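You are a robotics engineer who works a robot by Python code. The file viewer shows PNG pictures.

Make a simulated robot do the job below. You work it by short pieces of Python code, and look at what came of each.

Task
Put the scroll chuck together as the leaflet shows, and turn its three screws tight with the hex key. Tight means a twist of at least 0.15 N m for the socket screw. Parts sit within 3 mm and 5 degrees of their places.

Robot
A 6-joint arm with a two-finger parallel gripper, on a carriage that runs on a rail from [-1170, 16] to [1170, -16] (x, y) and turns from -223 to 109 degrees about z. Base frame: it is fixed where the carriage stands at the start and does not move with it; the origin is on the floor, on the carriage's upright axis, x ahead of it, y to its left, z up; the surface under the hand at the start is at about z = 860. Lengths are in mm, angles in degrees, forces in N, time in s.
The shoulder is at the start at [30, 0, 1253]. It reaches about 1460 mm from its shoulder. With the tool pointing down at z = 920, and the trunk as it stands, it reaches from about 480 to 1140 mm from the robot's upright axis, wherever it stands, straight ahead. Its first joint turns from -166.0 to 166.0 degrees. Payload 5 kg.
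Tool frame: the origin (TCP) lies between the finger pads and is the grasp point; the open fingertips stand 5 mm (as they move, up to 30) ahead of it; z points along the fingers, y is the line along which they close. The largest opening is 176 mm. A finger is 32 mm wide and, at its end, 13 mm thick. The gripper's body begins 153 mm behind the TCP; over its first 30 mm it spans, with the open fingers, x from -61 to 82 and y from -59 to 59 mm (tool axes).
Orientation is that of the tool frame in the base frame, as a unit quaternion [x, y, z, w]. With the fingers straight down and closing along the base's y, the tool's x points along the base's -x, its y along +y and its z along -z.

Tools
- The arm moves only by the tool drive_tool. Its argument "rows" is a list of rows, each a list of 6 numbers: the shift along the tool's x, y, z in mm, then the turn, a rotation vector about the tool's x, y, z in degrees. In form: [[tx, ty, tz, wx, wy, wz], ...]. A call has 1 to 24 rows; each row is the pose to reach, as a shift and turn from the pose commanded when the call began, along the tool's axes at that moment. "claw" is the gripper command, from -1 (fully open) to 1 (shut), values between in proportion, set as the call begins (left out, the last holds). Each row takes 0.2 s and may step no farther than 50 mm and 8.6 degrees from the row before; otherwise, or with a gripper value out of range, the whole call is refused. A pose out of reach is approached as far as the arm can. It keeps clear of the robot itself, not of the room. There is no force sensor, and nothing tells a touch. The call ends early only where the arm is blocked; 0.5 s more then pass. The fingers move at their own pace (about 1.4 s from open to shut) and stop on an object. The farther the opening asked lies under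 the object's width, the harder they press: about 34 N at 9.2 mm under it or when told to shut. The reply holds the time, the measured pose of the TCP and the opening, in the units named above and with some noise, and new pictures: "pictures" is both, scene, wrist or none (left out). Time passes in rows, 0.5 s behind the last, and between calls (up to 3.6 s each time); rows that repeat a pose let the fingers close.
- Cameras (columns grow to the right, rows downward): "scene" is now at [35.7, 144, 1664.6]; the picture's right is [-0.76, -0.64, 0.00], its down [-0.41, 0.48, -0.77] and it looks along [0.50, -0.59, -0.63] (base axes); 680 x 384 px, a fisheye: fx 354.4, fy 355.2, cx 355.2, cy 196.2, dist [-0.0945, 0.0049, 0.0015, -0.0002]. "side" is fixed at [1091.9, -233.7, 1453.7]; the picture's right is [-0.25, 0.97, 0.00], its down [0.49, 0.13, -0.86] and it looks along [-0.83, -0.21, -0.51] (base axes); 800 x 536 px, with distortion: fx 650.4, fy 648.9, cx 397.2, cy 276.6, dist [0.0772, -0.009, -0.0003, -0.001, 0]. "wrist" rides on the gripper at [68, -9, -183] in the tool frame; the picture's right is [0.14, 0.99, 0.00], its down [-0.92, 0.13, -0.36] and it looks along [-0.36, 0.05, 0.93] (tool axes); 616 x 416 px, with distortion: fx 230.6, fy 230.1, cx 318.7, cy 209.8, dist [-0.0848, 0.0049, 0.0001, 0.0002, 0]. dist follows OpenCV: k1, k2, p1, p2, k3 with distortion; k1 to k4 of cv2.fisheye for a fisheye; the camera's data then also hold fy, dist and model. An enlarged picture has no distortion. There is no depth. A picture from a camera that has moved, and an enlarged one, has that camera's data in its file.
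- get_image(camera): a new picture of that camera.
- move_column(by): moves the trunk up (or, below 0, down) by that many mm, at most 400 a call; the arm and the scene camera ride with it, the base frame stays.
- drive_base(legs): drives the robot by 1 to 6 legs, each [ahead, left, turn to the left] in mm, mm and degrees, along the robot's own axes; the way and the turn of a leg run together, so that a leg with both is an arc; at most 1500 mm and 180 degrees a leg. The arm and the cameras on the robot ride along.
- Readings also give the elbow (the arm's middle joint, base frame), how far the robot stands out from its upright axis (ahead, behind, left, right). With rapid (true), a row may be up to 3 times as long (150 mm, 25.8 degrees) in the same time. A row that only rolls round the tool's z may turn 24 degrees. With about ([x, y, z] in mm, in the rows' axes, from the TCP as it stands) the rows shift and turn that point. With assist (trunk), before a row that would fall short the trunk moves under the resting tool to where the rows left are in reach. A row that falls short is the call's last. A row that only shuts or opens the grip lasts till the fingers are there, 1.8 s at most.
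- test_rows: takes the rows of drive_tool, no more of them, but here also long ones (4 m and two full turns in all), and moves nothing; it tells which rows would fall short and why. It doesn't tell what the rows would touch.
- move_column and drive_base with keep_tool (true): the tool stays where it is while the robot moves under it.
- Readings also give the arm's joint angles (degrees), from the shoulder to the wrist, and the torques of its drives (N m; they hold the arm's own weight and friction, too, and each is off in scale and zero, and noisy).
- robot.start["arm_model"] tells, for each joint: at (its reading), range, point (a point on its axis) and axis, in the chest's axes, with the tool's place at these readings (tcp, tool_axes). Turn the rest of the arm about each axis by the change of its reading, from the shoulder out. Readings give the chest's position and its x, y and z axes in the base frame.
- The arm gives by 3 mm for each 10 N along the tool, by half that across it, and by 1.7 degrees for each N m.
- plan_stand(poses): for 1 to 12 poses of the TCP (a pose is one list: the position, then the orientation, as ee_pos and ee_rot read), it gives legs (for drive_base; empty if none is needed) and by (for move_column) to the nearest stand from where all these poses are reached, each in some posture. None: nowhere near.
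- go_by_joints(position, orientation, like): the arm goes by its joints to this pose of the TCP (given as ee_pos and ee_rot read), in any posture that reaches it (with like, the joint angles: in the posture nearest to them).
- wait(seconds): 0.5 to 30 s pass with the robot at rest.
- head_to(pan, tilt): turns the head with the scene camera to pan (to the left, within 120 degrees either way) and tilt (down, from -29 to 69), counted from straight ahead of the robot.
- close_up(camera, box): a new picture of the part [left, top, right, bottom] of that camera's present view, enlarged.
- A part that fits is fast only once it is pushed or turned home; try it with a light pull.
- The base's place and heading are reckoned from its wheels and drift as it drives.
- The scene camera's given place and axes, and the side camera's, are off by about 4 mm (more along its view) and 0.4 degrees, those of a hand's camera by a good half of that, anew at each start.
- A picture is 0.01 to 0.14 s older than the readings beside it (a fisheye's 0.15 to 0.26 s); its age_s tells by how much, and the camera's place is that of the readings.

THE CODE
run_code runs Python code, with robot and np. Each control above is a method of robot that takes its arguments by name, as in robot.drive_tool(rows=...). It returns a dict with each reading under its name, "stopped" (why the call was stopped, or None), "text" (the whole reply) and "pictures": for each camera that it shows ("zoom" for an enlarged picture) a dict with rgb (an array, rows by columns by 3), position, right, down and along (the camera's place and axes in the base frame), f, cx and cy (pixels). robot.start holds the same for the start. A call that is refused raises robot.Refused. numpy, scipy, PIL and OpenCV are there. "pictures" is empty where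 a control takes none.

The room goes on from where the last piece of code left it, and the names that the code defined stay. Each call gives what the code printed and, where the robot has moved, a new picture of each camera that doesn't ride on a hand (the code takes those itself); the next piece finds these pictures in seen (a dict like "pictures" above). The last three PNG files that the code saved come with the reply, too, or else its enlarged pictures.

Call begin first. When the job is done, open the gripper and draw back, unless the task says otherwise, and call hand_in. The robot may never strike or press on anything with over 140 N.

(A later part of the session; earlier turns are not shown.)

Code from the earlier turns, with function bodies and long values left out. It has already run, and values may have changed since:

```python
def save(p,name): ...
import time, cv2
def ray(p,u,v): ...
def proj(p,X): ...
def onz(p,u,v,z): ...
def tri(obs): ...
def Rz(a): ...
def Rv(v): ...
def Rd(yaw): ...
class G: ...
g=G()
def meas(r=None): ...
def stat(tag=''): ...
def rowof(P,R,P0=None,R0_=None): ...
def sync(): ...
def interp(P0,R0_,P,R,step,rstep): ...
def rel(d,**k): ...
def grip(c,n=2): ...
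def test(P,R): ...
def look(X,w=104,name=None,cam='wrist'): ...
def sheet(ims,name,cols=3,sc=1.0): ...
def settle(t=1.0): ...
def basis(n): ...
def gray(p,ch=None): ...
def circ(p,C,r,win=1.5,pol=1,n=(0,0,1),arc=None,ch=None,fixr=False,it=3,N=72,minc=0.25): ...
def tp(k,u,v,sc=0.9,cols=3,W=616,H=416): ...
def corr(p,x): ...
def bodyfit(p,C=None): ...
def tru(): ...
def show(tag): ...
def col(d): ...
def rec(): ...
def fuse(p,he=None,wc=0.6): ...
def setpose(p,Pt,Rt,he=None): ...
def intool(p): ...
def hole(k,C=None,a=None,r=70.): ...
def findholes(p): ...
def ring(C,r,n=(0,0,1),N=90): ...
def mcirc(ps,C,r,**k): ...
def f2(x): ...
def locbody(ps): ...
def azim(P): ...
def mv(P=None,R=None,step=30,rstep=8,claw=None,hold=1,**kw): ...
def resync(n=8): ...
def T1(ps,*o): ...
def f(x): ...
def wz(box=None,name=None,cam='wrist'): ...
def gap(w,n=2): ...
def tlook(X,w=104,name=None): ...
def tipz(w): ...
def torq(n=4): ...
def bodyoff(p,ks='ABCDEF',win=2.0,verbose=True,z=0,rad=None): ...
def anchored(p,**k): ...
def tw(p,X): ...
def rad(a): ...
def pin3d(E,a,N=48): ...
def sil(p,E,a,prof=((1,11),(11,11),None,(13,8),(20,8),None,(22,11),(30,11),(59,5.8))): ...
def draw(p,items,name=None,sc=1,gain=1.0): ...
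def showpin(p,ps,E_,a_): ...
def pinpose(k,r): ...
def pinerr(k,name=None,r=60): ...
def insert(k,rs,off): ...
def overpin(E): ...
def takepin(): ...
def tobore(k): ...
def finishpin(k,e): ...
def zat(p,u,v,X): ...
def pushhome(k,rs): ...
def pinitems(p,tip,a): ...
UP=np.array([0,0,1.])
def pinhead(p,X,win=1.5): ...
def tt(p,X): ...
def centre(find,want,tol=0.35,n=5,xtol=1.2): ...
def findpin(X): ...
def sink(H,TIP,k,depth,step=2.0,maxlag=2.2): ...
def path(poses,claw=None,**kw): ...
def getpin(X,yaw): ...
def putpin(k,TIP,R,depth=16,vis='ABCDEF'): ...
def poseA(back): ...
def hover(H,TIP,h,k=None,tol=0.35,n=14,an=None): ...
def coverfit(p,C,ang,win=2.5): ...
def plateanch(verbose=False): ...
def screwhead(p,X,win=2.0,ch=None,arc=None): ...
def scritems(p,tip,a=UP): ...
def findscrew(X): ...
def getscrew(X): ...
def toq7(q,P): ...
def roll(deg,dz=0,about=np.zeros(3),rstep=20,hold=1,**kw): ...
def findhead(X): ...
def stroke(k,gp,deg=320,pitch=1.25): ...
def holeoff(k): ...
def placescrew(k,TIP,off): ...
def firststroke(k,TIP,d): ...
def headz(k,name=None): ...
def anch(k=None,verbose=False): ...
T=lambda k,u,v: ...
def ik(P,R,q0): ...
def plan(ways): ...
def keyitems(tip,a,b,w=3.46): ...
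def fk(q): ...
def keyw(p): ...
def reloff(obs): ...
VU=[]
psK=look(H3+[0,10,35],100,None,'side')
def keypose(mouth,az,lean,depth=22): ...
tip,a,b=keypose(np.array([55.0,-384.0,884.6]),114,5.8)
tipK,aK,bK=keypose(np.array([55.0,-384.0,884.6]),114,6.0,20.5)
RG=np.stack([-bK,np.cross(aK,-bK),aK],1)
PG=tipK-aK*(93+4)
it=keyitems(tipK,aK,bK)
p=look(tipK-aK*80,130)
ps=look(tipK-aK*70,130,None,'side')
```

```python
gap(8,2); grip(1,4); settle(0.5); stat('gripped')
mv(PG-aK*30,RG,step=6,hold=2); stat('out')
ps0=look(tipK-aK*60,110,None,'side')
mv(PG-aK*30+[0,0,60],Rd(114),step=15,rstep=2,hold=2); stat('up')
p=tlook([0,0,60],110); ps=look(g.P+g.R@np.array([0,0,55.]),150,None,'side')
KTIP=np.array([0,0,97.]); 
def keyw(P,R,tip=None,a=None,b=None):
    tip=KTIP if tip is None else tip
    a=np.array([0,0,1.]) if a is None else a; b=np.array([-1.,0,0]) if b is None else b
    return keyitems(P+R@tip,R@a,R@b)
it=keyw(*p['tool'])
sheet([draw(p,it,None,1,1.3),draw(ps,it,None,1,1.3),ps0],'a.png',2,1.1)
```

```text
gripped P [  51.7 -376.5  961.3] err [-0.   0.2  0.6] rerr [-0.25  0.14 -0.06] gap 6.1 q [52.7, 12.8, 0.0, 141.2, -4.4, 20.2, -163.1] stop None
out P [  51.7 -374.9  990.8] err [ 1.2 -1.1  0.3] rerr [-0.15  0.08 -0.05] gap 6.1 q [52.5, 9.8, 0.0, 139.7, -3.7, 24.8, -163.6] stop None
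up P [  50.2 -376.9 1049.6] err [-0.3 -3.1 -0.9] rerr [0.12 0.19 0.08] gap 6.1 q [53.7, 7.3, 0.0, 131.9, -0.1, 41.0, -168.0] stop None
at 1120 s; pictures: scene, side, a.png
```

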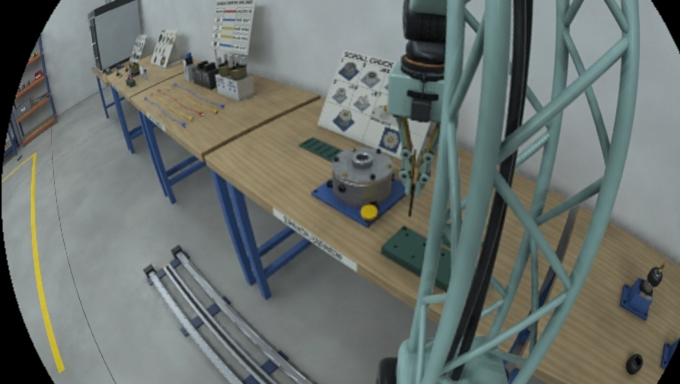

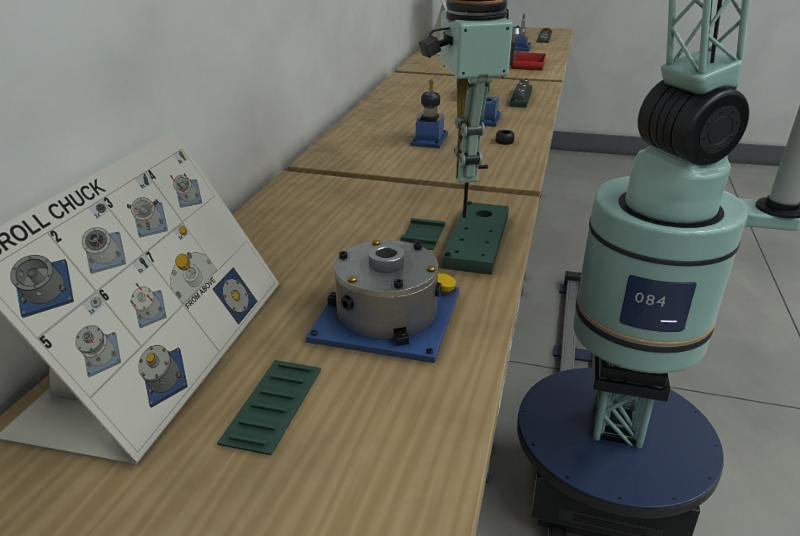

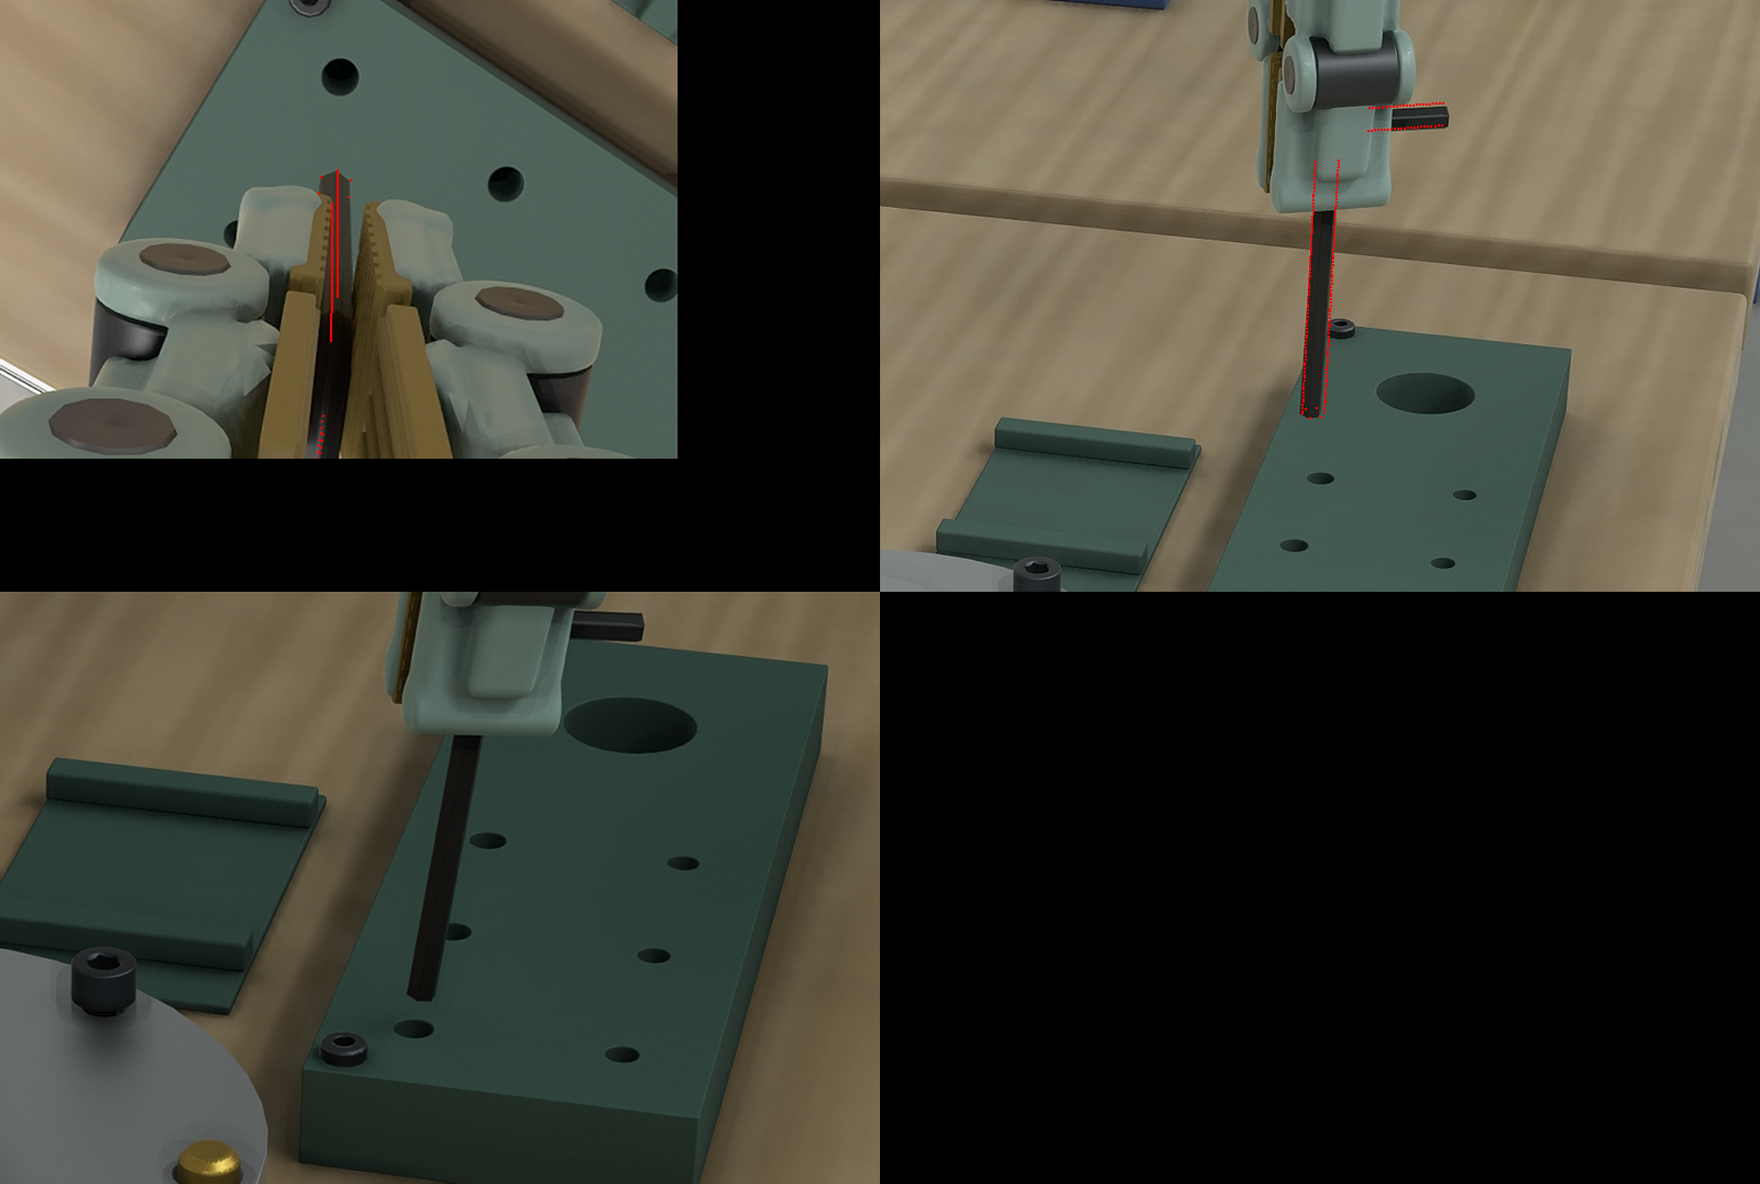

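```python
print([j['range'] for j in robot.start['arm_model']['joints']] if 'joints' in robot.start['arm_model'] else robot.start['arm_model'].keys())
mv([50,-376,1110],Rd(110),step=25,hold=1)
HE_=hole('E')+[0,0,19.5]
mv([HE_[0],HE_[1],1110],Rd(110),step=30,hold=1)
mv(HE_+[0,0,97+20],Rd(110),step=15,hold=3); settle(0.5); stat()
KV=[];KS=[]
for i in range(4):
    if i: roll(90,hold=3); settle(0.5)
    p0=anch(None,True); KV.append((p0,tlook(KTIP,40))); KS.append(look(g.P+g.R@(KTIP+[0,0,-12]),70,None,'side')); stat()
sheet([draw(s,keyw(*v[0]['tool']),None,1,1.5) for s,v in zip(KS,KV)],'a.png',2,1.0)
sheet([draw(intool(v[1]),keyw(np.zeros(3),np.eye(3))[2:],None,1,1.5) for v in KV],'b.png',2,1.0)
```

```text
dict_keys(['at', 'range', 'point', 'axis', 'slides', 'tcp', 'tool_axes'])
 P [ 315.  -430.3 1083.2] err [-0.3 -0.7 -1.5] rerr [ 0.13  0.19 -0.05] gap 6.1 q [38.4, 22.0, 0.0, 104.0, 0.0, 54.2, -148.6] stop None
landmarks 5 [-0.5   0.32  0.87] 0.65
 P [ 315.  -430.3 1083.2] err [-0.3 -0.7 -1.5] rerr [ 0.13  0.19 -0.05] gap 6.1 q [38.4, 22.0, 0.0, 104.0, 0.0, 54.2, -148.6] stop None
landmarks 6 [0.03 0.85 0.36] 0.51
 P [ 314.9 -429.9 1084.3] err [-0.4 -0.3 -0.4] rerr [0.   0.   0.15] gap 6.1 q [38.5, 22.0, 0.0, 104.0, 0.1, 54.1, -59.1] stop None
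landmarks 5 [-0.14  0.55  0.81] 0.78
 P [ 314.9 -430.1 1083.8] err [-0.4 -0.5 -0.9] rerr [-0.16 -0.03 -0.05] gap 6.1 q [38.5, 22.0, 0.0, 104.1, -0.1, 54.0, 31.4] stop None
landmarks 4 [-0.73  0.98  0.44] 0.67
 P [ 315.5 -431.  1084.4] err [ 0.2 -1.4 -0.3] rerr [0.19 0.27 0.28] gap 6.1 q [38.5, 22.1, 0.0, 103.7, 0.1, 54.4, 120.8] stop None
at 1133 s; pictures: scene, side, a.png, b.png
```

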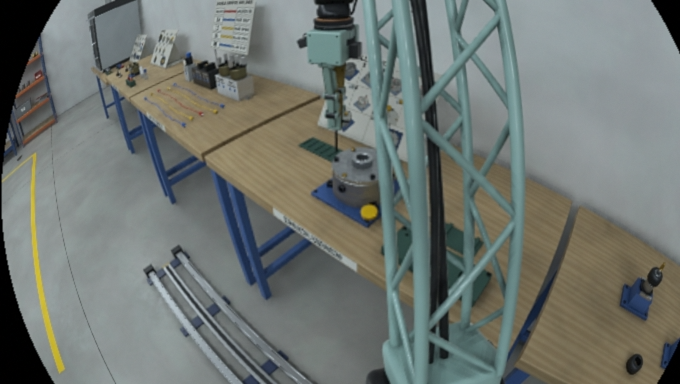

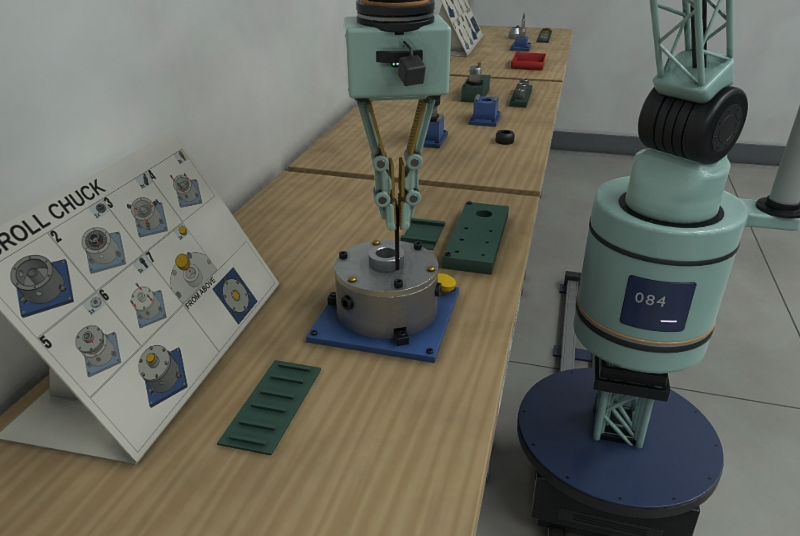

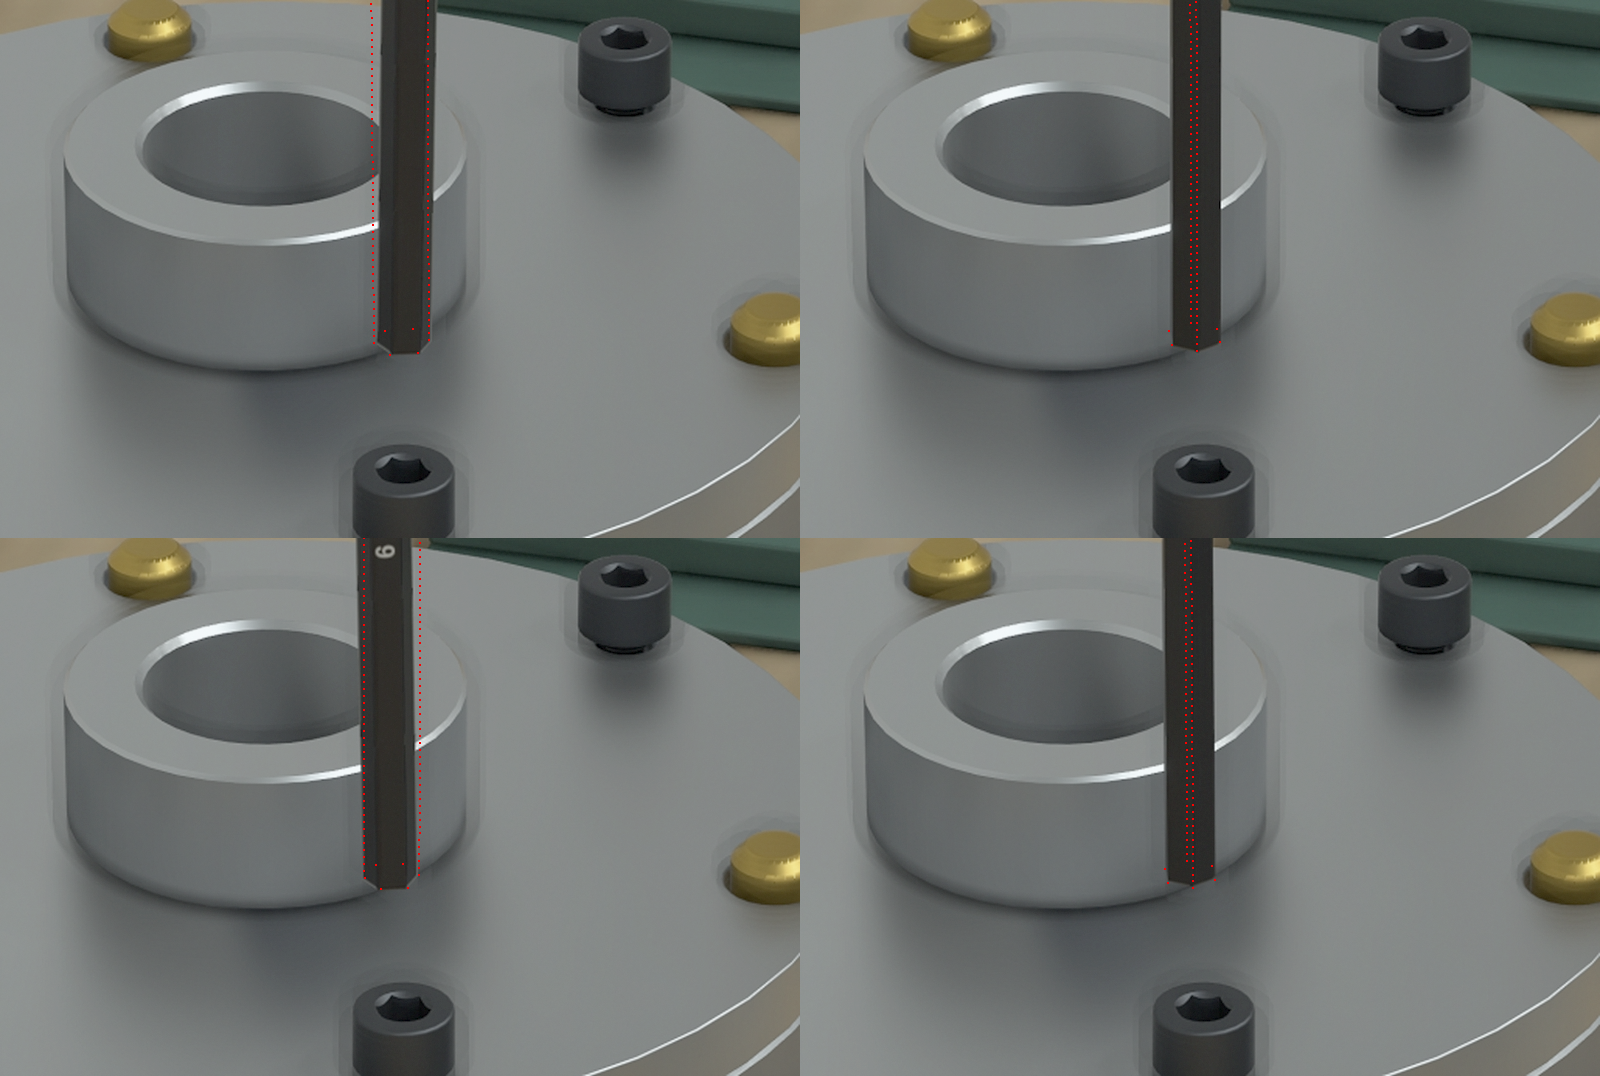

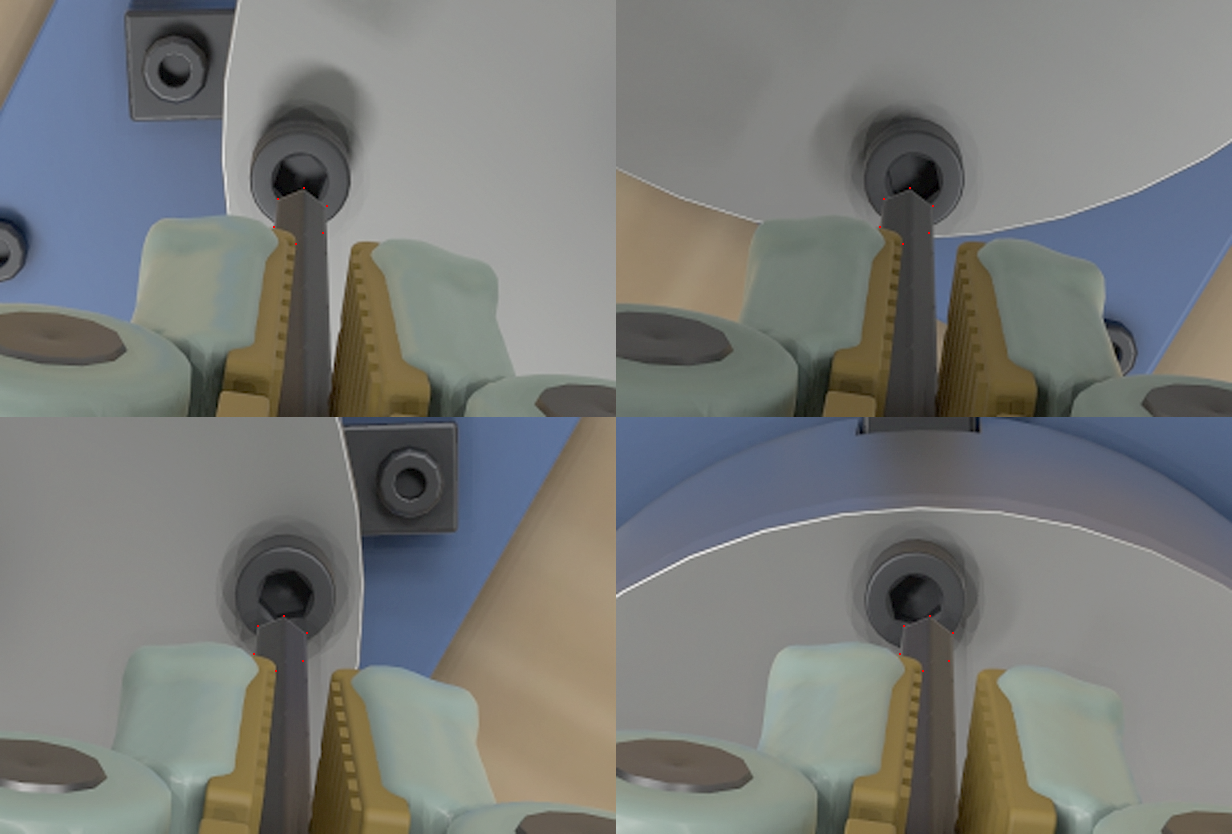

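```python
KTIP=np.array([-0.2,0,97.0]); KAX=np.array([0.016,0,1.]); KAX/=np.linalg.norm(KAX)
def rect(p,C,half=8,n=320):
    xs=np.linspace(-half,half,n); X,Y=np.meshgrid(xs,-xs)
    uv=proj(p,np.c_[C[0]+X.ravel(),C[1]+Y.ravel(),np.full(n*n,C[2])])
    return cv2.remap(p['rgb'],uv[:,0].reshape(n,n).astype(np.float32),uv[:,1].reshape(n,n).astype(np.float32),cv2.INTER_CUBIC)
def headc(p,X):
    a_=np.degrees(np.arctan2(*(X-p['position'])[[1,0]]))
    return circ(p,X,6.5,2.0,pol=1,fixr=True,it=4,arc=[(a_-85,a_+85)])
ims=[]
for p0,p in KV:
    q=setpose(p,*p0['tool'])
    c=circ(q,HE_,3.5,1.2,pol=1,it=3); print(c)
    r=rect(q,HE_); ims.append(np.clip(255*(r/255.)**0.6*1.3,0,255).astype(np.uint8))
ps=look(HE_,24,None,'side'); r=rect(ps,HE_); ims.append(np.clip(255*(r/255.)**0.6*1.3,0,255).astype(np.uint8))
sheet(ims,'a.png',3,1.5)
```

```text
(array([ 315.3 , -429.69,  967.65]), np.float64(3.658444508997676), 0.05831235155034942, 0.625)
(array([ 315.16, -429.58,  967.65]), np.float64(3.757219559307032), 0.034062382255648505, 0.6944444444444444)
(array([ 315.35, -429.17,  967.65]), np.float64(3.4218678484557543), 0.11809373608243678, 0.75)
(array([ 315.7 , -429.45,  967.65]), np.float64(3.401926393029002), 0.10396753388651003, 0.7916666666666666)
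at 1133 s; pictures: a.png
```

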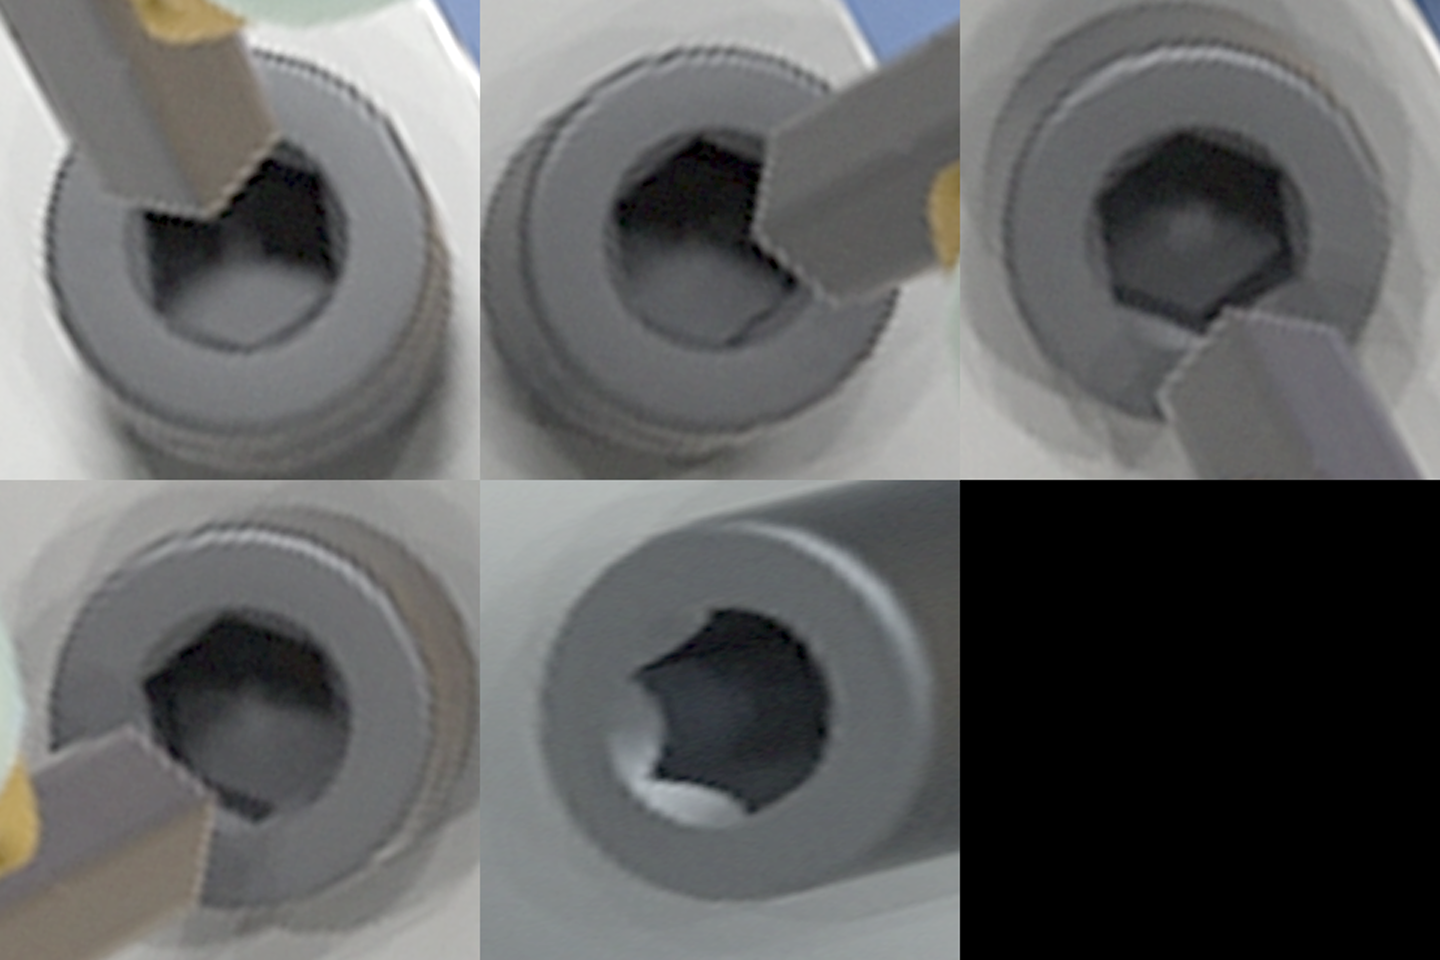

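```python
print(robot.start['arm_model']['range'])
def Rk(yaw):  # tool orientation with the key's axis upright
    return Rd(yaw)@Rv([0,-np.degrees(np.arctan2(KAX[0],KAX[2])),0])
print(Rk(98)@KAX)
roll(-258,hold=1)
HS=np.array([315.37,-429.5,967.4])
mv(HS+[0,0,10]-Rk(98)@KTIP,Rk(98),step=8,hold=2); stat()
p,e=hover(HS,KTIP,2.0,tol=0.22)
def both(H,name='a.png',w=26,ws=34):
    p=tlook(KTIP+[2,0,0],w); ps=look(H+[0,0,1],ws,None,'side')
    f=lambda r:np.clip(255*(r/255.)**0.7*1.15,0,255).astype(np.uint8)
    sheet([f(p['rgb']),f(ps['rgb'])],name,2,1.0); return p,ps
both(HS);
```

```text
[[-164.0, 164.0], [-84.0, 118.0], [0.0, 0.0], [2.0, 147.0], [-164.0, 164.0], [-115.0, 115.0], [-172.0, 172.0]]
[-0.  0. -1.]
 P [ 316.6 -431.3 1073.5] err [ 1.  -0.1 -0.9] rerr [-0.26 -0.08 -0.46] gap 6.1 q [38.8, 22.7, 0.0, 104.1, 0.7, 53.6, -137.2] stop None
landmarks 5 [-0.24  1.23  0.1 ] 0.45
  hover err [ 0.59 -1.6   7.6 ]
  hover err [ 0.1  -0.21  0.89]
  hover err [ 0.   -0.21  0.51]
at 1140 s; pictures: scene, side, a.png
```

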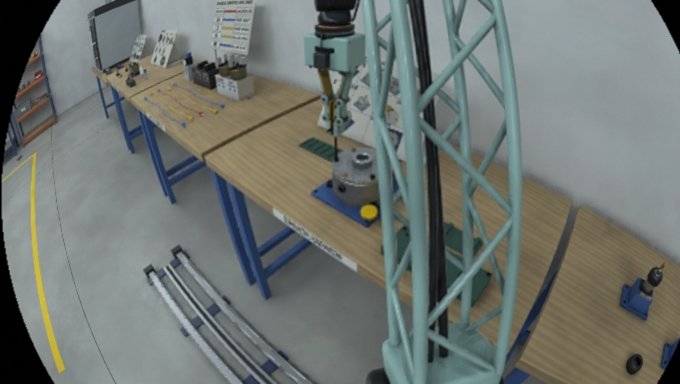

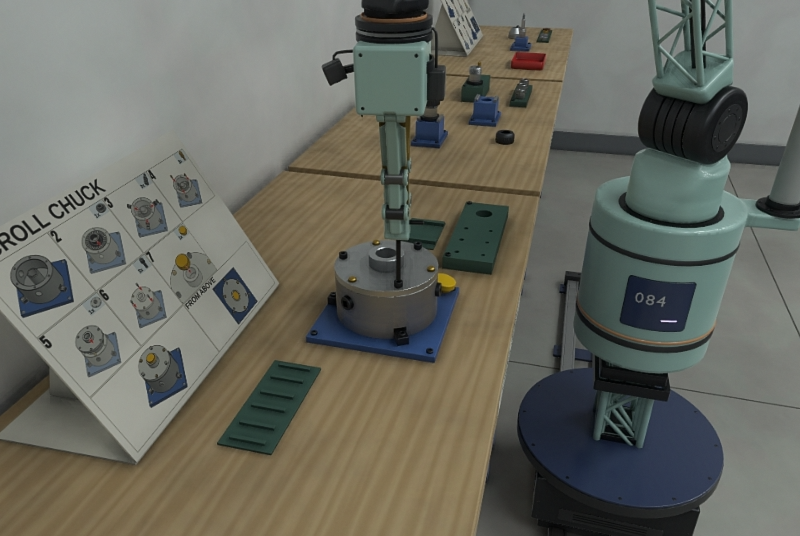

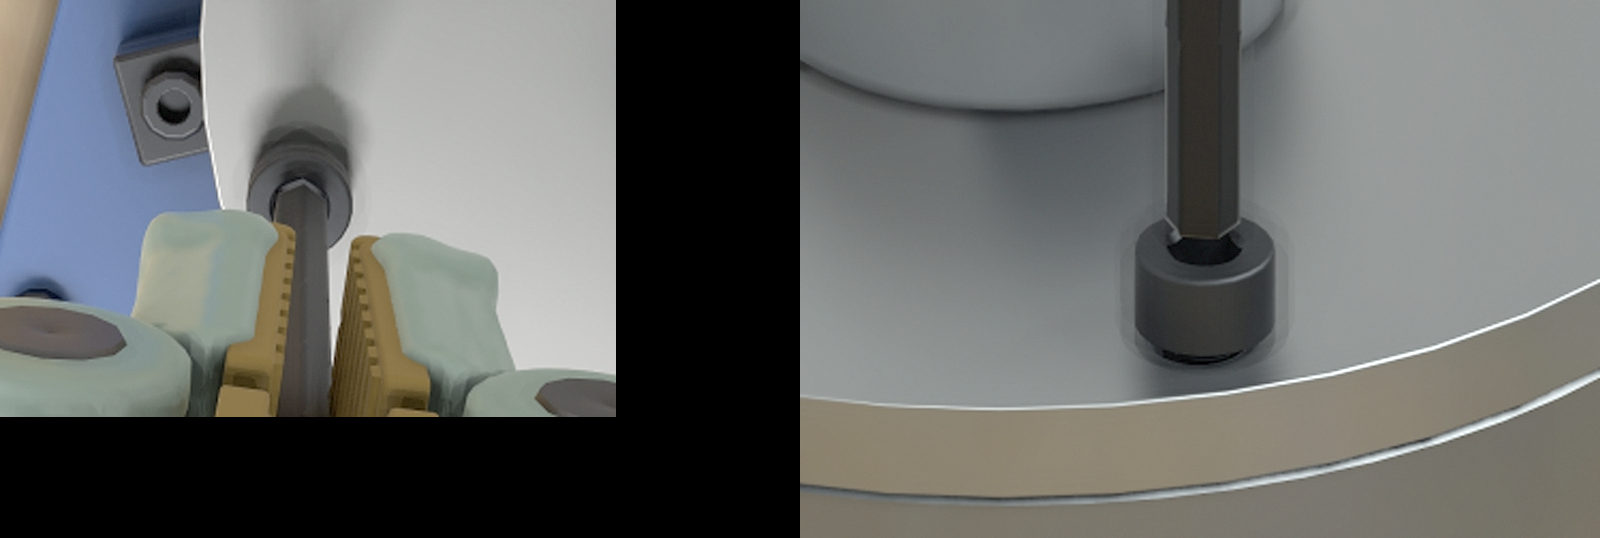

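```python
print(torq(3))
p,e=sink(HS,KTIP,None,6.5,step=1.5,maxlag=1.8); stat()
both(HS);
```

```text
[  1.12 -46.34   1.83 -18.2    0.03  -0.91  -0.22]
  want 0.7 tip [-0.19 -0.28  0.5 ] [0.68, -46.19, 1.68, -17.44, 0.07, -1.09, -0.2]
  want -0.8 tip [-0.15 -0.08 -1.24] [1.41, -46.07, 2.46, -17.64, -0.14, -1.11, -0.24]
  want -2.3 tip [-0.11 -0.18 -2.81] [-0.2, -46.08, 2.29, -18.3, -0.1, -1.04, -0.06]
  want -3.8 tip [ 0.03 -0.22 -3.8 ] [0.25, -45.77, 2.02, -16.35, 0.14, -1.03, -0.12]
  want -5.3 tip [-0.02 -0.13 -4.78] [1.24, -45.05, 2.57, -16.59, -0.01, -0.97, -0.2]
  want -6.5 tip [-0.05 -0.04 -5.06] [1.02, -42.28, 1.77, -15.4, 0.02, -0.99, -0.1]
 P [ 314.6 -429.9 1059.1] err [-0.4 -0.2  0.7] rerr [-0.27  0.08  0.19] gap 6.1 q [38.7, 23.4, 0.0, 105.1, 0.6, 52.2, -137.5] stop None
at 1145 s; pictures: scene, side, a.png
```

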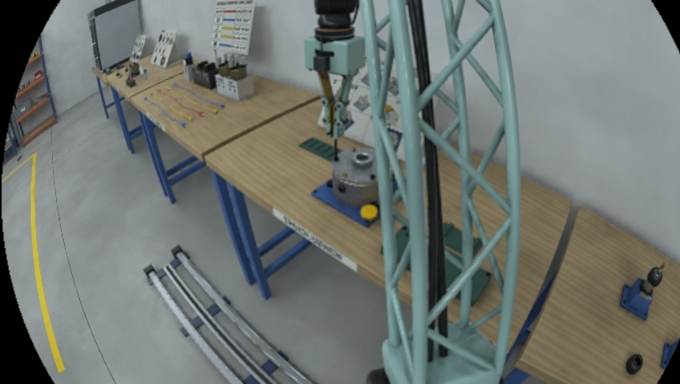

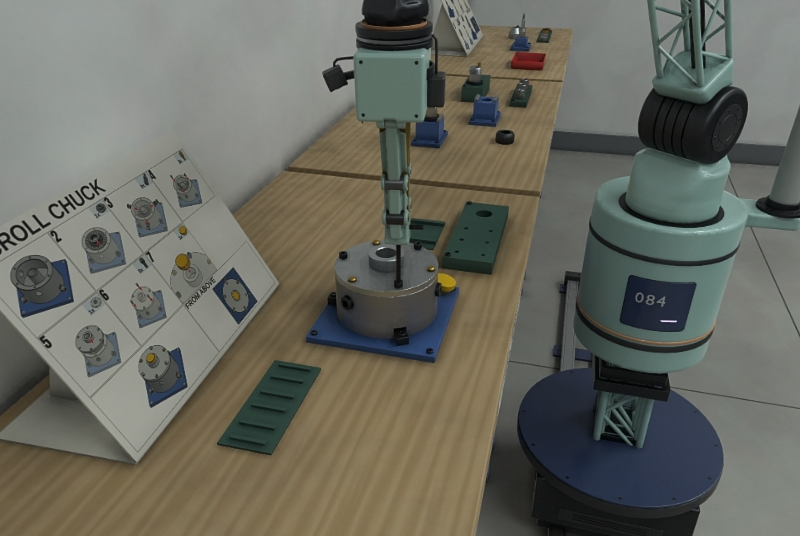

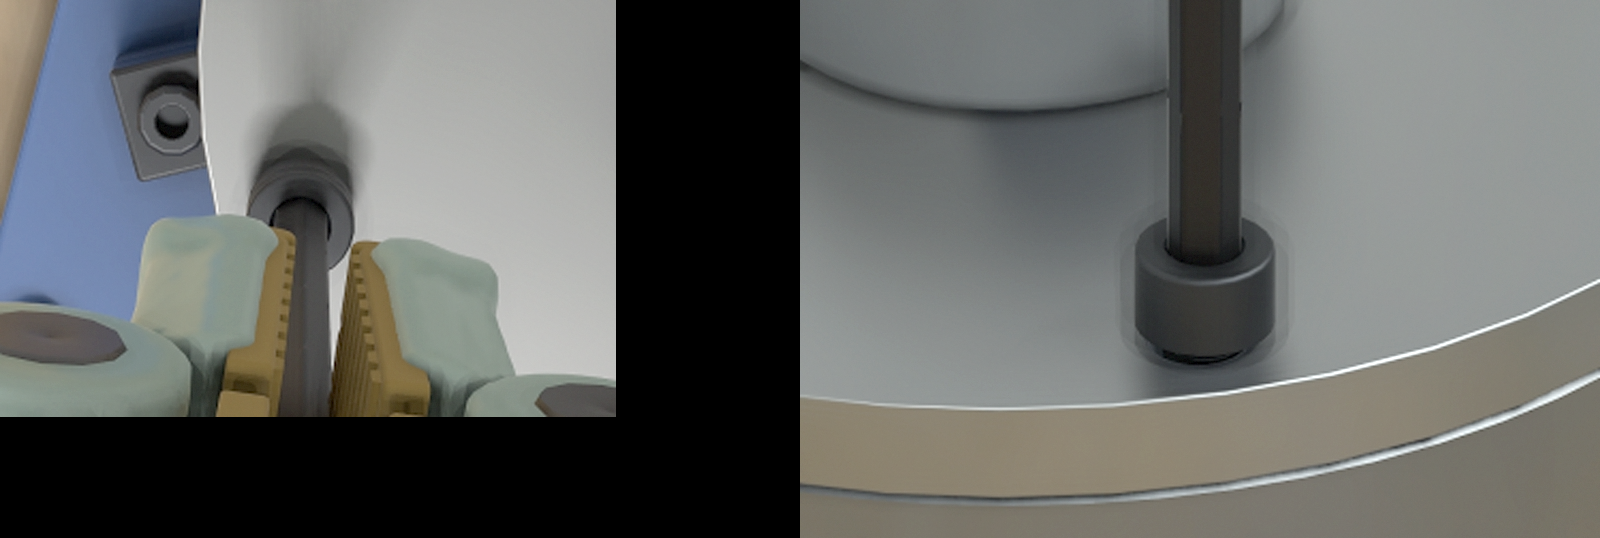

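```python
def kturn(deg,dz=None,rstep=8,hold=1):
    dz=-1.25*deg/360 if dz is None else dz
    n=int(np.ceil(abs(deg)/rstep)); C=g.P+g.R@KTIP; ps=[]
    for i in range(1,n+1):
        R=Rz(-deg*i/n)@g.R; ps.append((C+[0,0,dz*i/n]-R@KTIP,R))
    return path(ps+[ps[-1]]*hold,tol=(8,30))
def yawof(R): return np.degrees(np.arctan2(-R[1,0],-R[0,0]))
def rd(n=2):
    L=[]
    for i in range(n):
        if i: settle(0.5)
        r=g.r; lag=(yawof(meas()[1])-yawof(g.R)+180)%360-180
        L.append([r['joint torques'][6],r['finger_gap'],lag,r['joint angles'][6],r['joint torques'][1]])
    return np.mean(L,0)
TURN={'E':0,'C':0,'A':0}
def drive(k,total,step,base=-0.2,lim=0.25,n=2):
    done=0
    while done<total-1e-6 and g.r['joint angles'][6]+step<168:
        kturn(step); done+=step; TURN[k]+=step; m=rd(n)
        if abs(m[0]-base)>lim: m=(m+2*rd(5))/3
        print(k,TURN[k],'t7 %.2f gap %.2f lag %.2f q7 %.1f t2 %.1f'%tuple(m))
        if abs(m[0]-base)>lim or m[1]>6.5: print('resistance'); return True
    return False
drive('E',150,15)
both(HS);
```

```text
E 15 t7 -0.22 gap 6.10 lag -0.26 q7 -122.3 t2 -42.5
E 30 t7 -0.34 gap 6.10 lag -0.02 q7 -107.4 t2 -42.2
E 45 t7 -0.18 gap 6.10 lag -0.28 q7 -92.5 t2 -42.1
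E 60 t7 -0.15 gap 6.10 lag -0.08 q7 -77.5 t2 -41.5
E 75 t7 -0.39 gap 6.10 lag -0.04 q7 -62.4 t2 -42.7
E 90 t7 -0.35 gap 6.10 lag 0.15 q7 -47.5 t2 -43.0
E 105 t7 -0.38 gap 6.10 lag -0.22 q7 -32.1 t2 -42.2
E 120 t7 -0.24 gap 6.10 lag -0.26 q7 -17.0 t2 -43.5
E 135 t7 -0.25 gap 6.10 lag -0.03 q7 -1.6 t2 -40.8
E 150 t7 -0.09 gap 6.10 lag 0.05 q7 13.8 t2 -40.8
at 1158 s; pictures: scene, side, a.png
```

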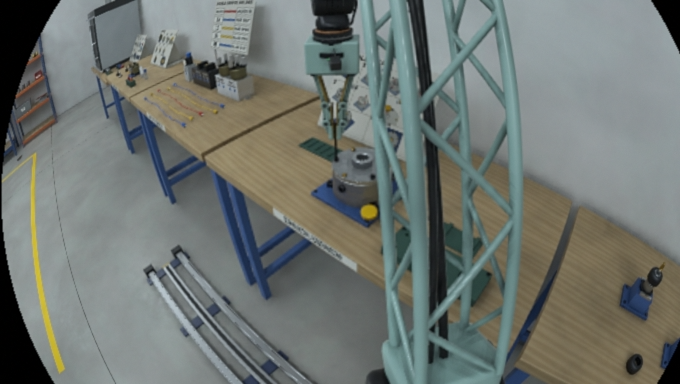

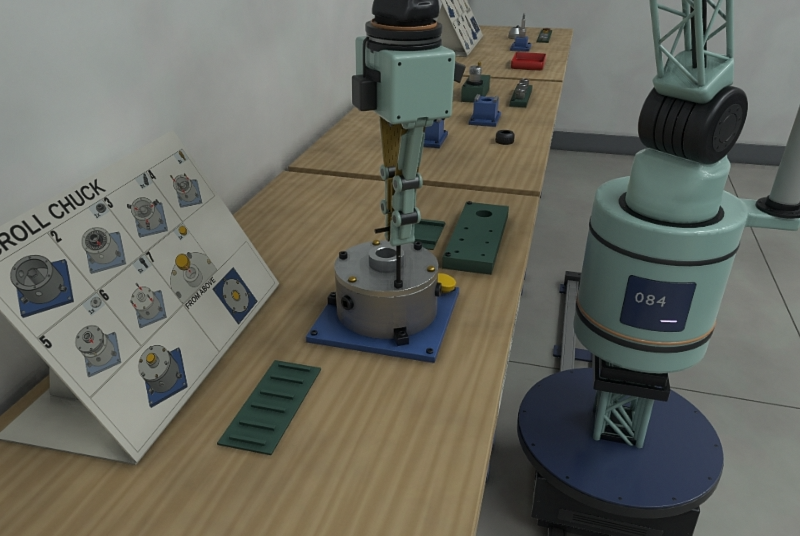

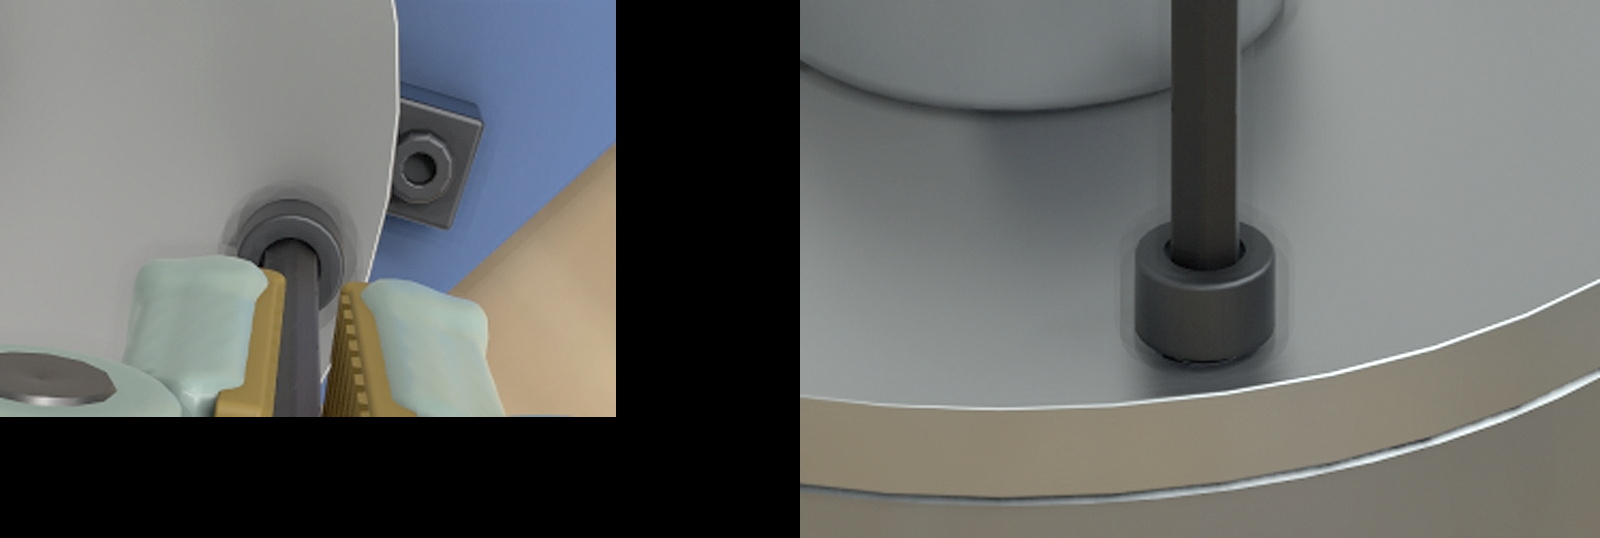

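```python
drive('E',150,10)
both(HS); stat()
```

```text
E 160 t7 -0.24 gap 6.10 lag -0.00 q7 24.3 t2 -41.4
E 170 t7 -0.39 gap 6.10 lag -0.27 q7 34.2 t2 -41.1
E 180 t7 -0.15 gap 6.10 lag -0.14 q7 44.0 t2 -41.4
E 190 t7 -0.25 gap 6.10 lag -0.43 q7 54.9 t2 -41.4
E 200 t7 -0.18 gap 6.10 lag -0.02 q7 64.5 t2 -41.9
E 210 t7 -0.27 gap 6.10 lag -0.18 q7 75.0 t2 -41.8
E 220 t7 -0.21 gap 6.10 lag 0.15 q7 85.0 t2 -40.6
E 230 t7 -0.26 gap 6.10 lag -0.15 q7 95.5 t2 -41.4
E 240 t7 -0.11 gap 6.10 lag -0.08 q7 105.0 t2 -41.2
E 250 t7 -0.33 gap 6.10 lag 0.01 q7 114.8 t2 -41.8
E 260 t7 -0.27 gap 6.10 lag -0.28 q7 124.8 t2 -42.5
E 270 t7 -0.21 gap 6.10 lag 0.02 q7 134.2 t2 -40.1
E 280 t7 -0.28 gap 6.10 lag -0.23 q7 144.1 t2 -42.0
E 290 t7 -0.23 gap 6.10 lag -0.35 q7 154.3 t2 -41.8
E 300 t7 -0.21 gap 6.10 lag -0.32 q7 164.2 t2 -41.4
 P [ 317.3 -428.5 1059.8] err [0.9 0.1 2.4] rerr [-0.4   0.09 -0.26] gap 6.1 q [38.0, 23.4, 0.0, 105.1, -0.7, 52.1, 164.3] stop None
at 1177 s; pictures: scene, side, a.png
```

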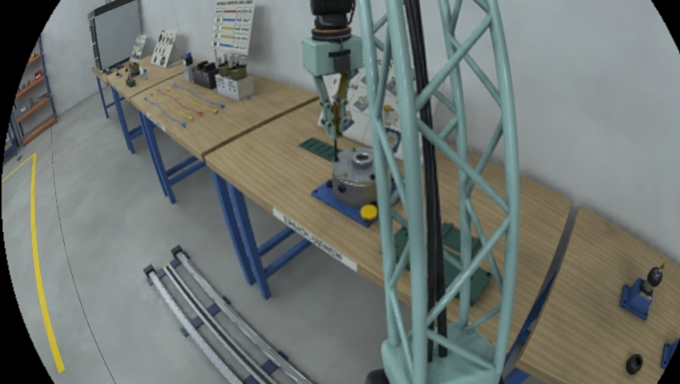

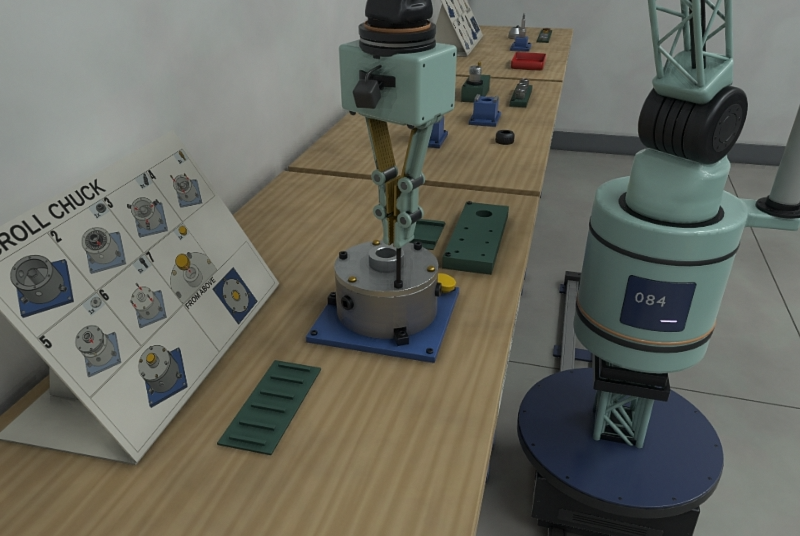

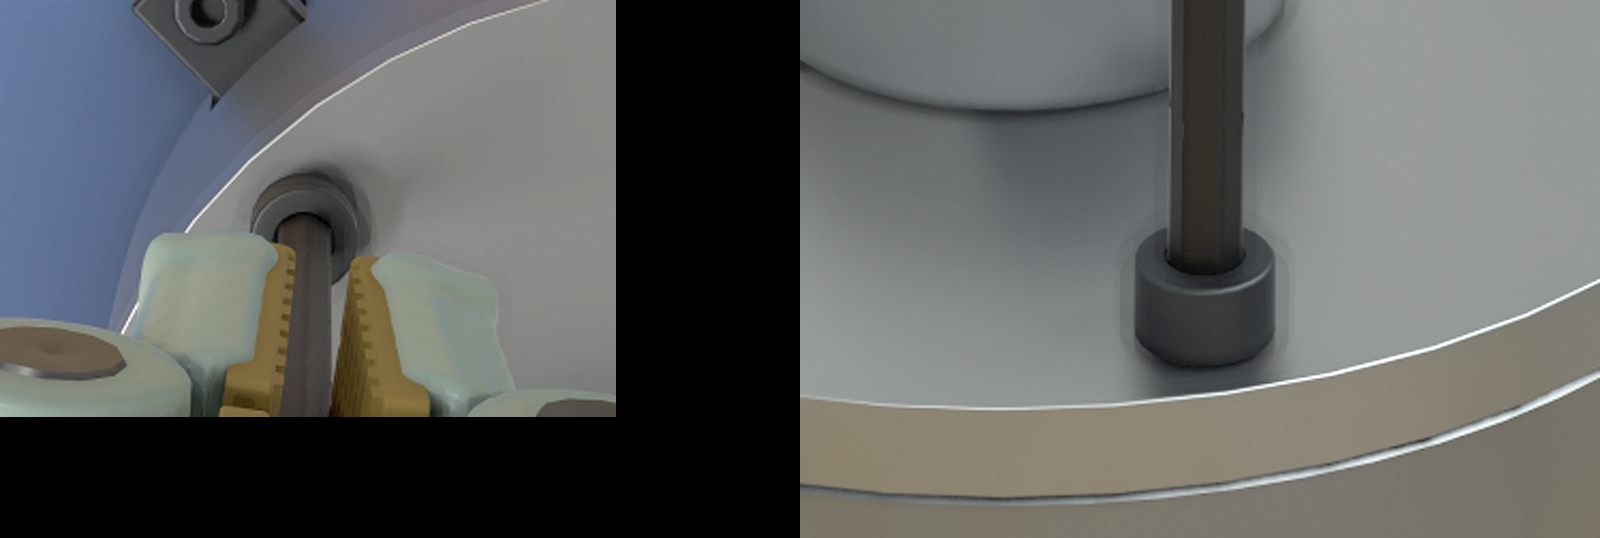

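```python
def reinsert(H,back,k=None):
    rel([0,0,5],hold=1); rel([0,0,9],hold=1)
    kturn(-back,dz=0,rstep=8,hold=2)
    p,e=hover(H,KTIP,2.0,tol=0.25)
    p,e=sink(H,KTIP,None,6.3,step=2.0,maxlag=1.8); return e
HS=HS-[0,0,1.04]
e=reinsert(HS,302); stat(); both(HS); print(yawof(g.R))
```

```text
landmarks 4 [-0.08  0.85  0.4 ] 0.49
  hover err [-0.38  0.87  5.2 ]
  hover err [ 0.14 -0.11  0.26]
  want 0.3 tip [ 0.24 -0.31  0.39] [0.83, -46.42, 0.81, -17.46, -0.04, -1.11, -0.35]
  want -1.7 tip [ 0.19  0.07 -1.03] [-0.57, -46.11, 2.08, -17.88, 0.31, -1.03, -0.12]
  want -3.7 tip [ 0.06  0.12 -3.28] [1.92, -45.94, 1.97, -16.95, 0.13, -1.14, -0.08]
  want -5.7 tip [ 0.2   0.05 -4.58] [-0.5, -44.06, 1.61, -15.72, 0.05, -1.25, -0.04]
  want -6.3 tip [ 0.19  0.04 -4.66] [1.81, -42.79, 1.72, -16.89, 0.16, -0.96, -0.23]
 P [ 315.6 -430.4 1059.3] err [0.2 0.1 1.2] rerr [-0.04  0.16 -0.02] gap 6.1 q [38.7, 23.5, 0.0, 104.9, 0.6, 52.3, -139.5] stop None
100.00000000000001
at 1192 s; pictures: scene, side, a.png
```

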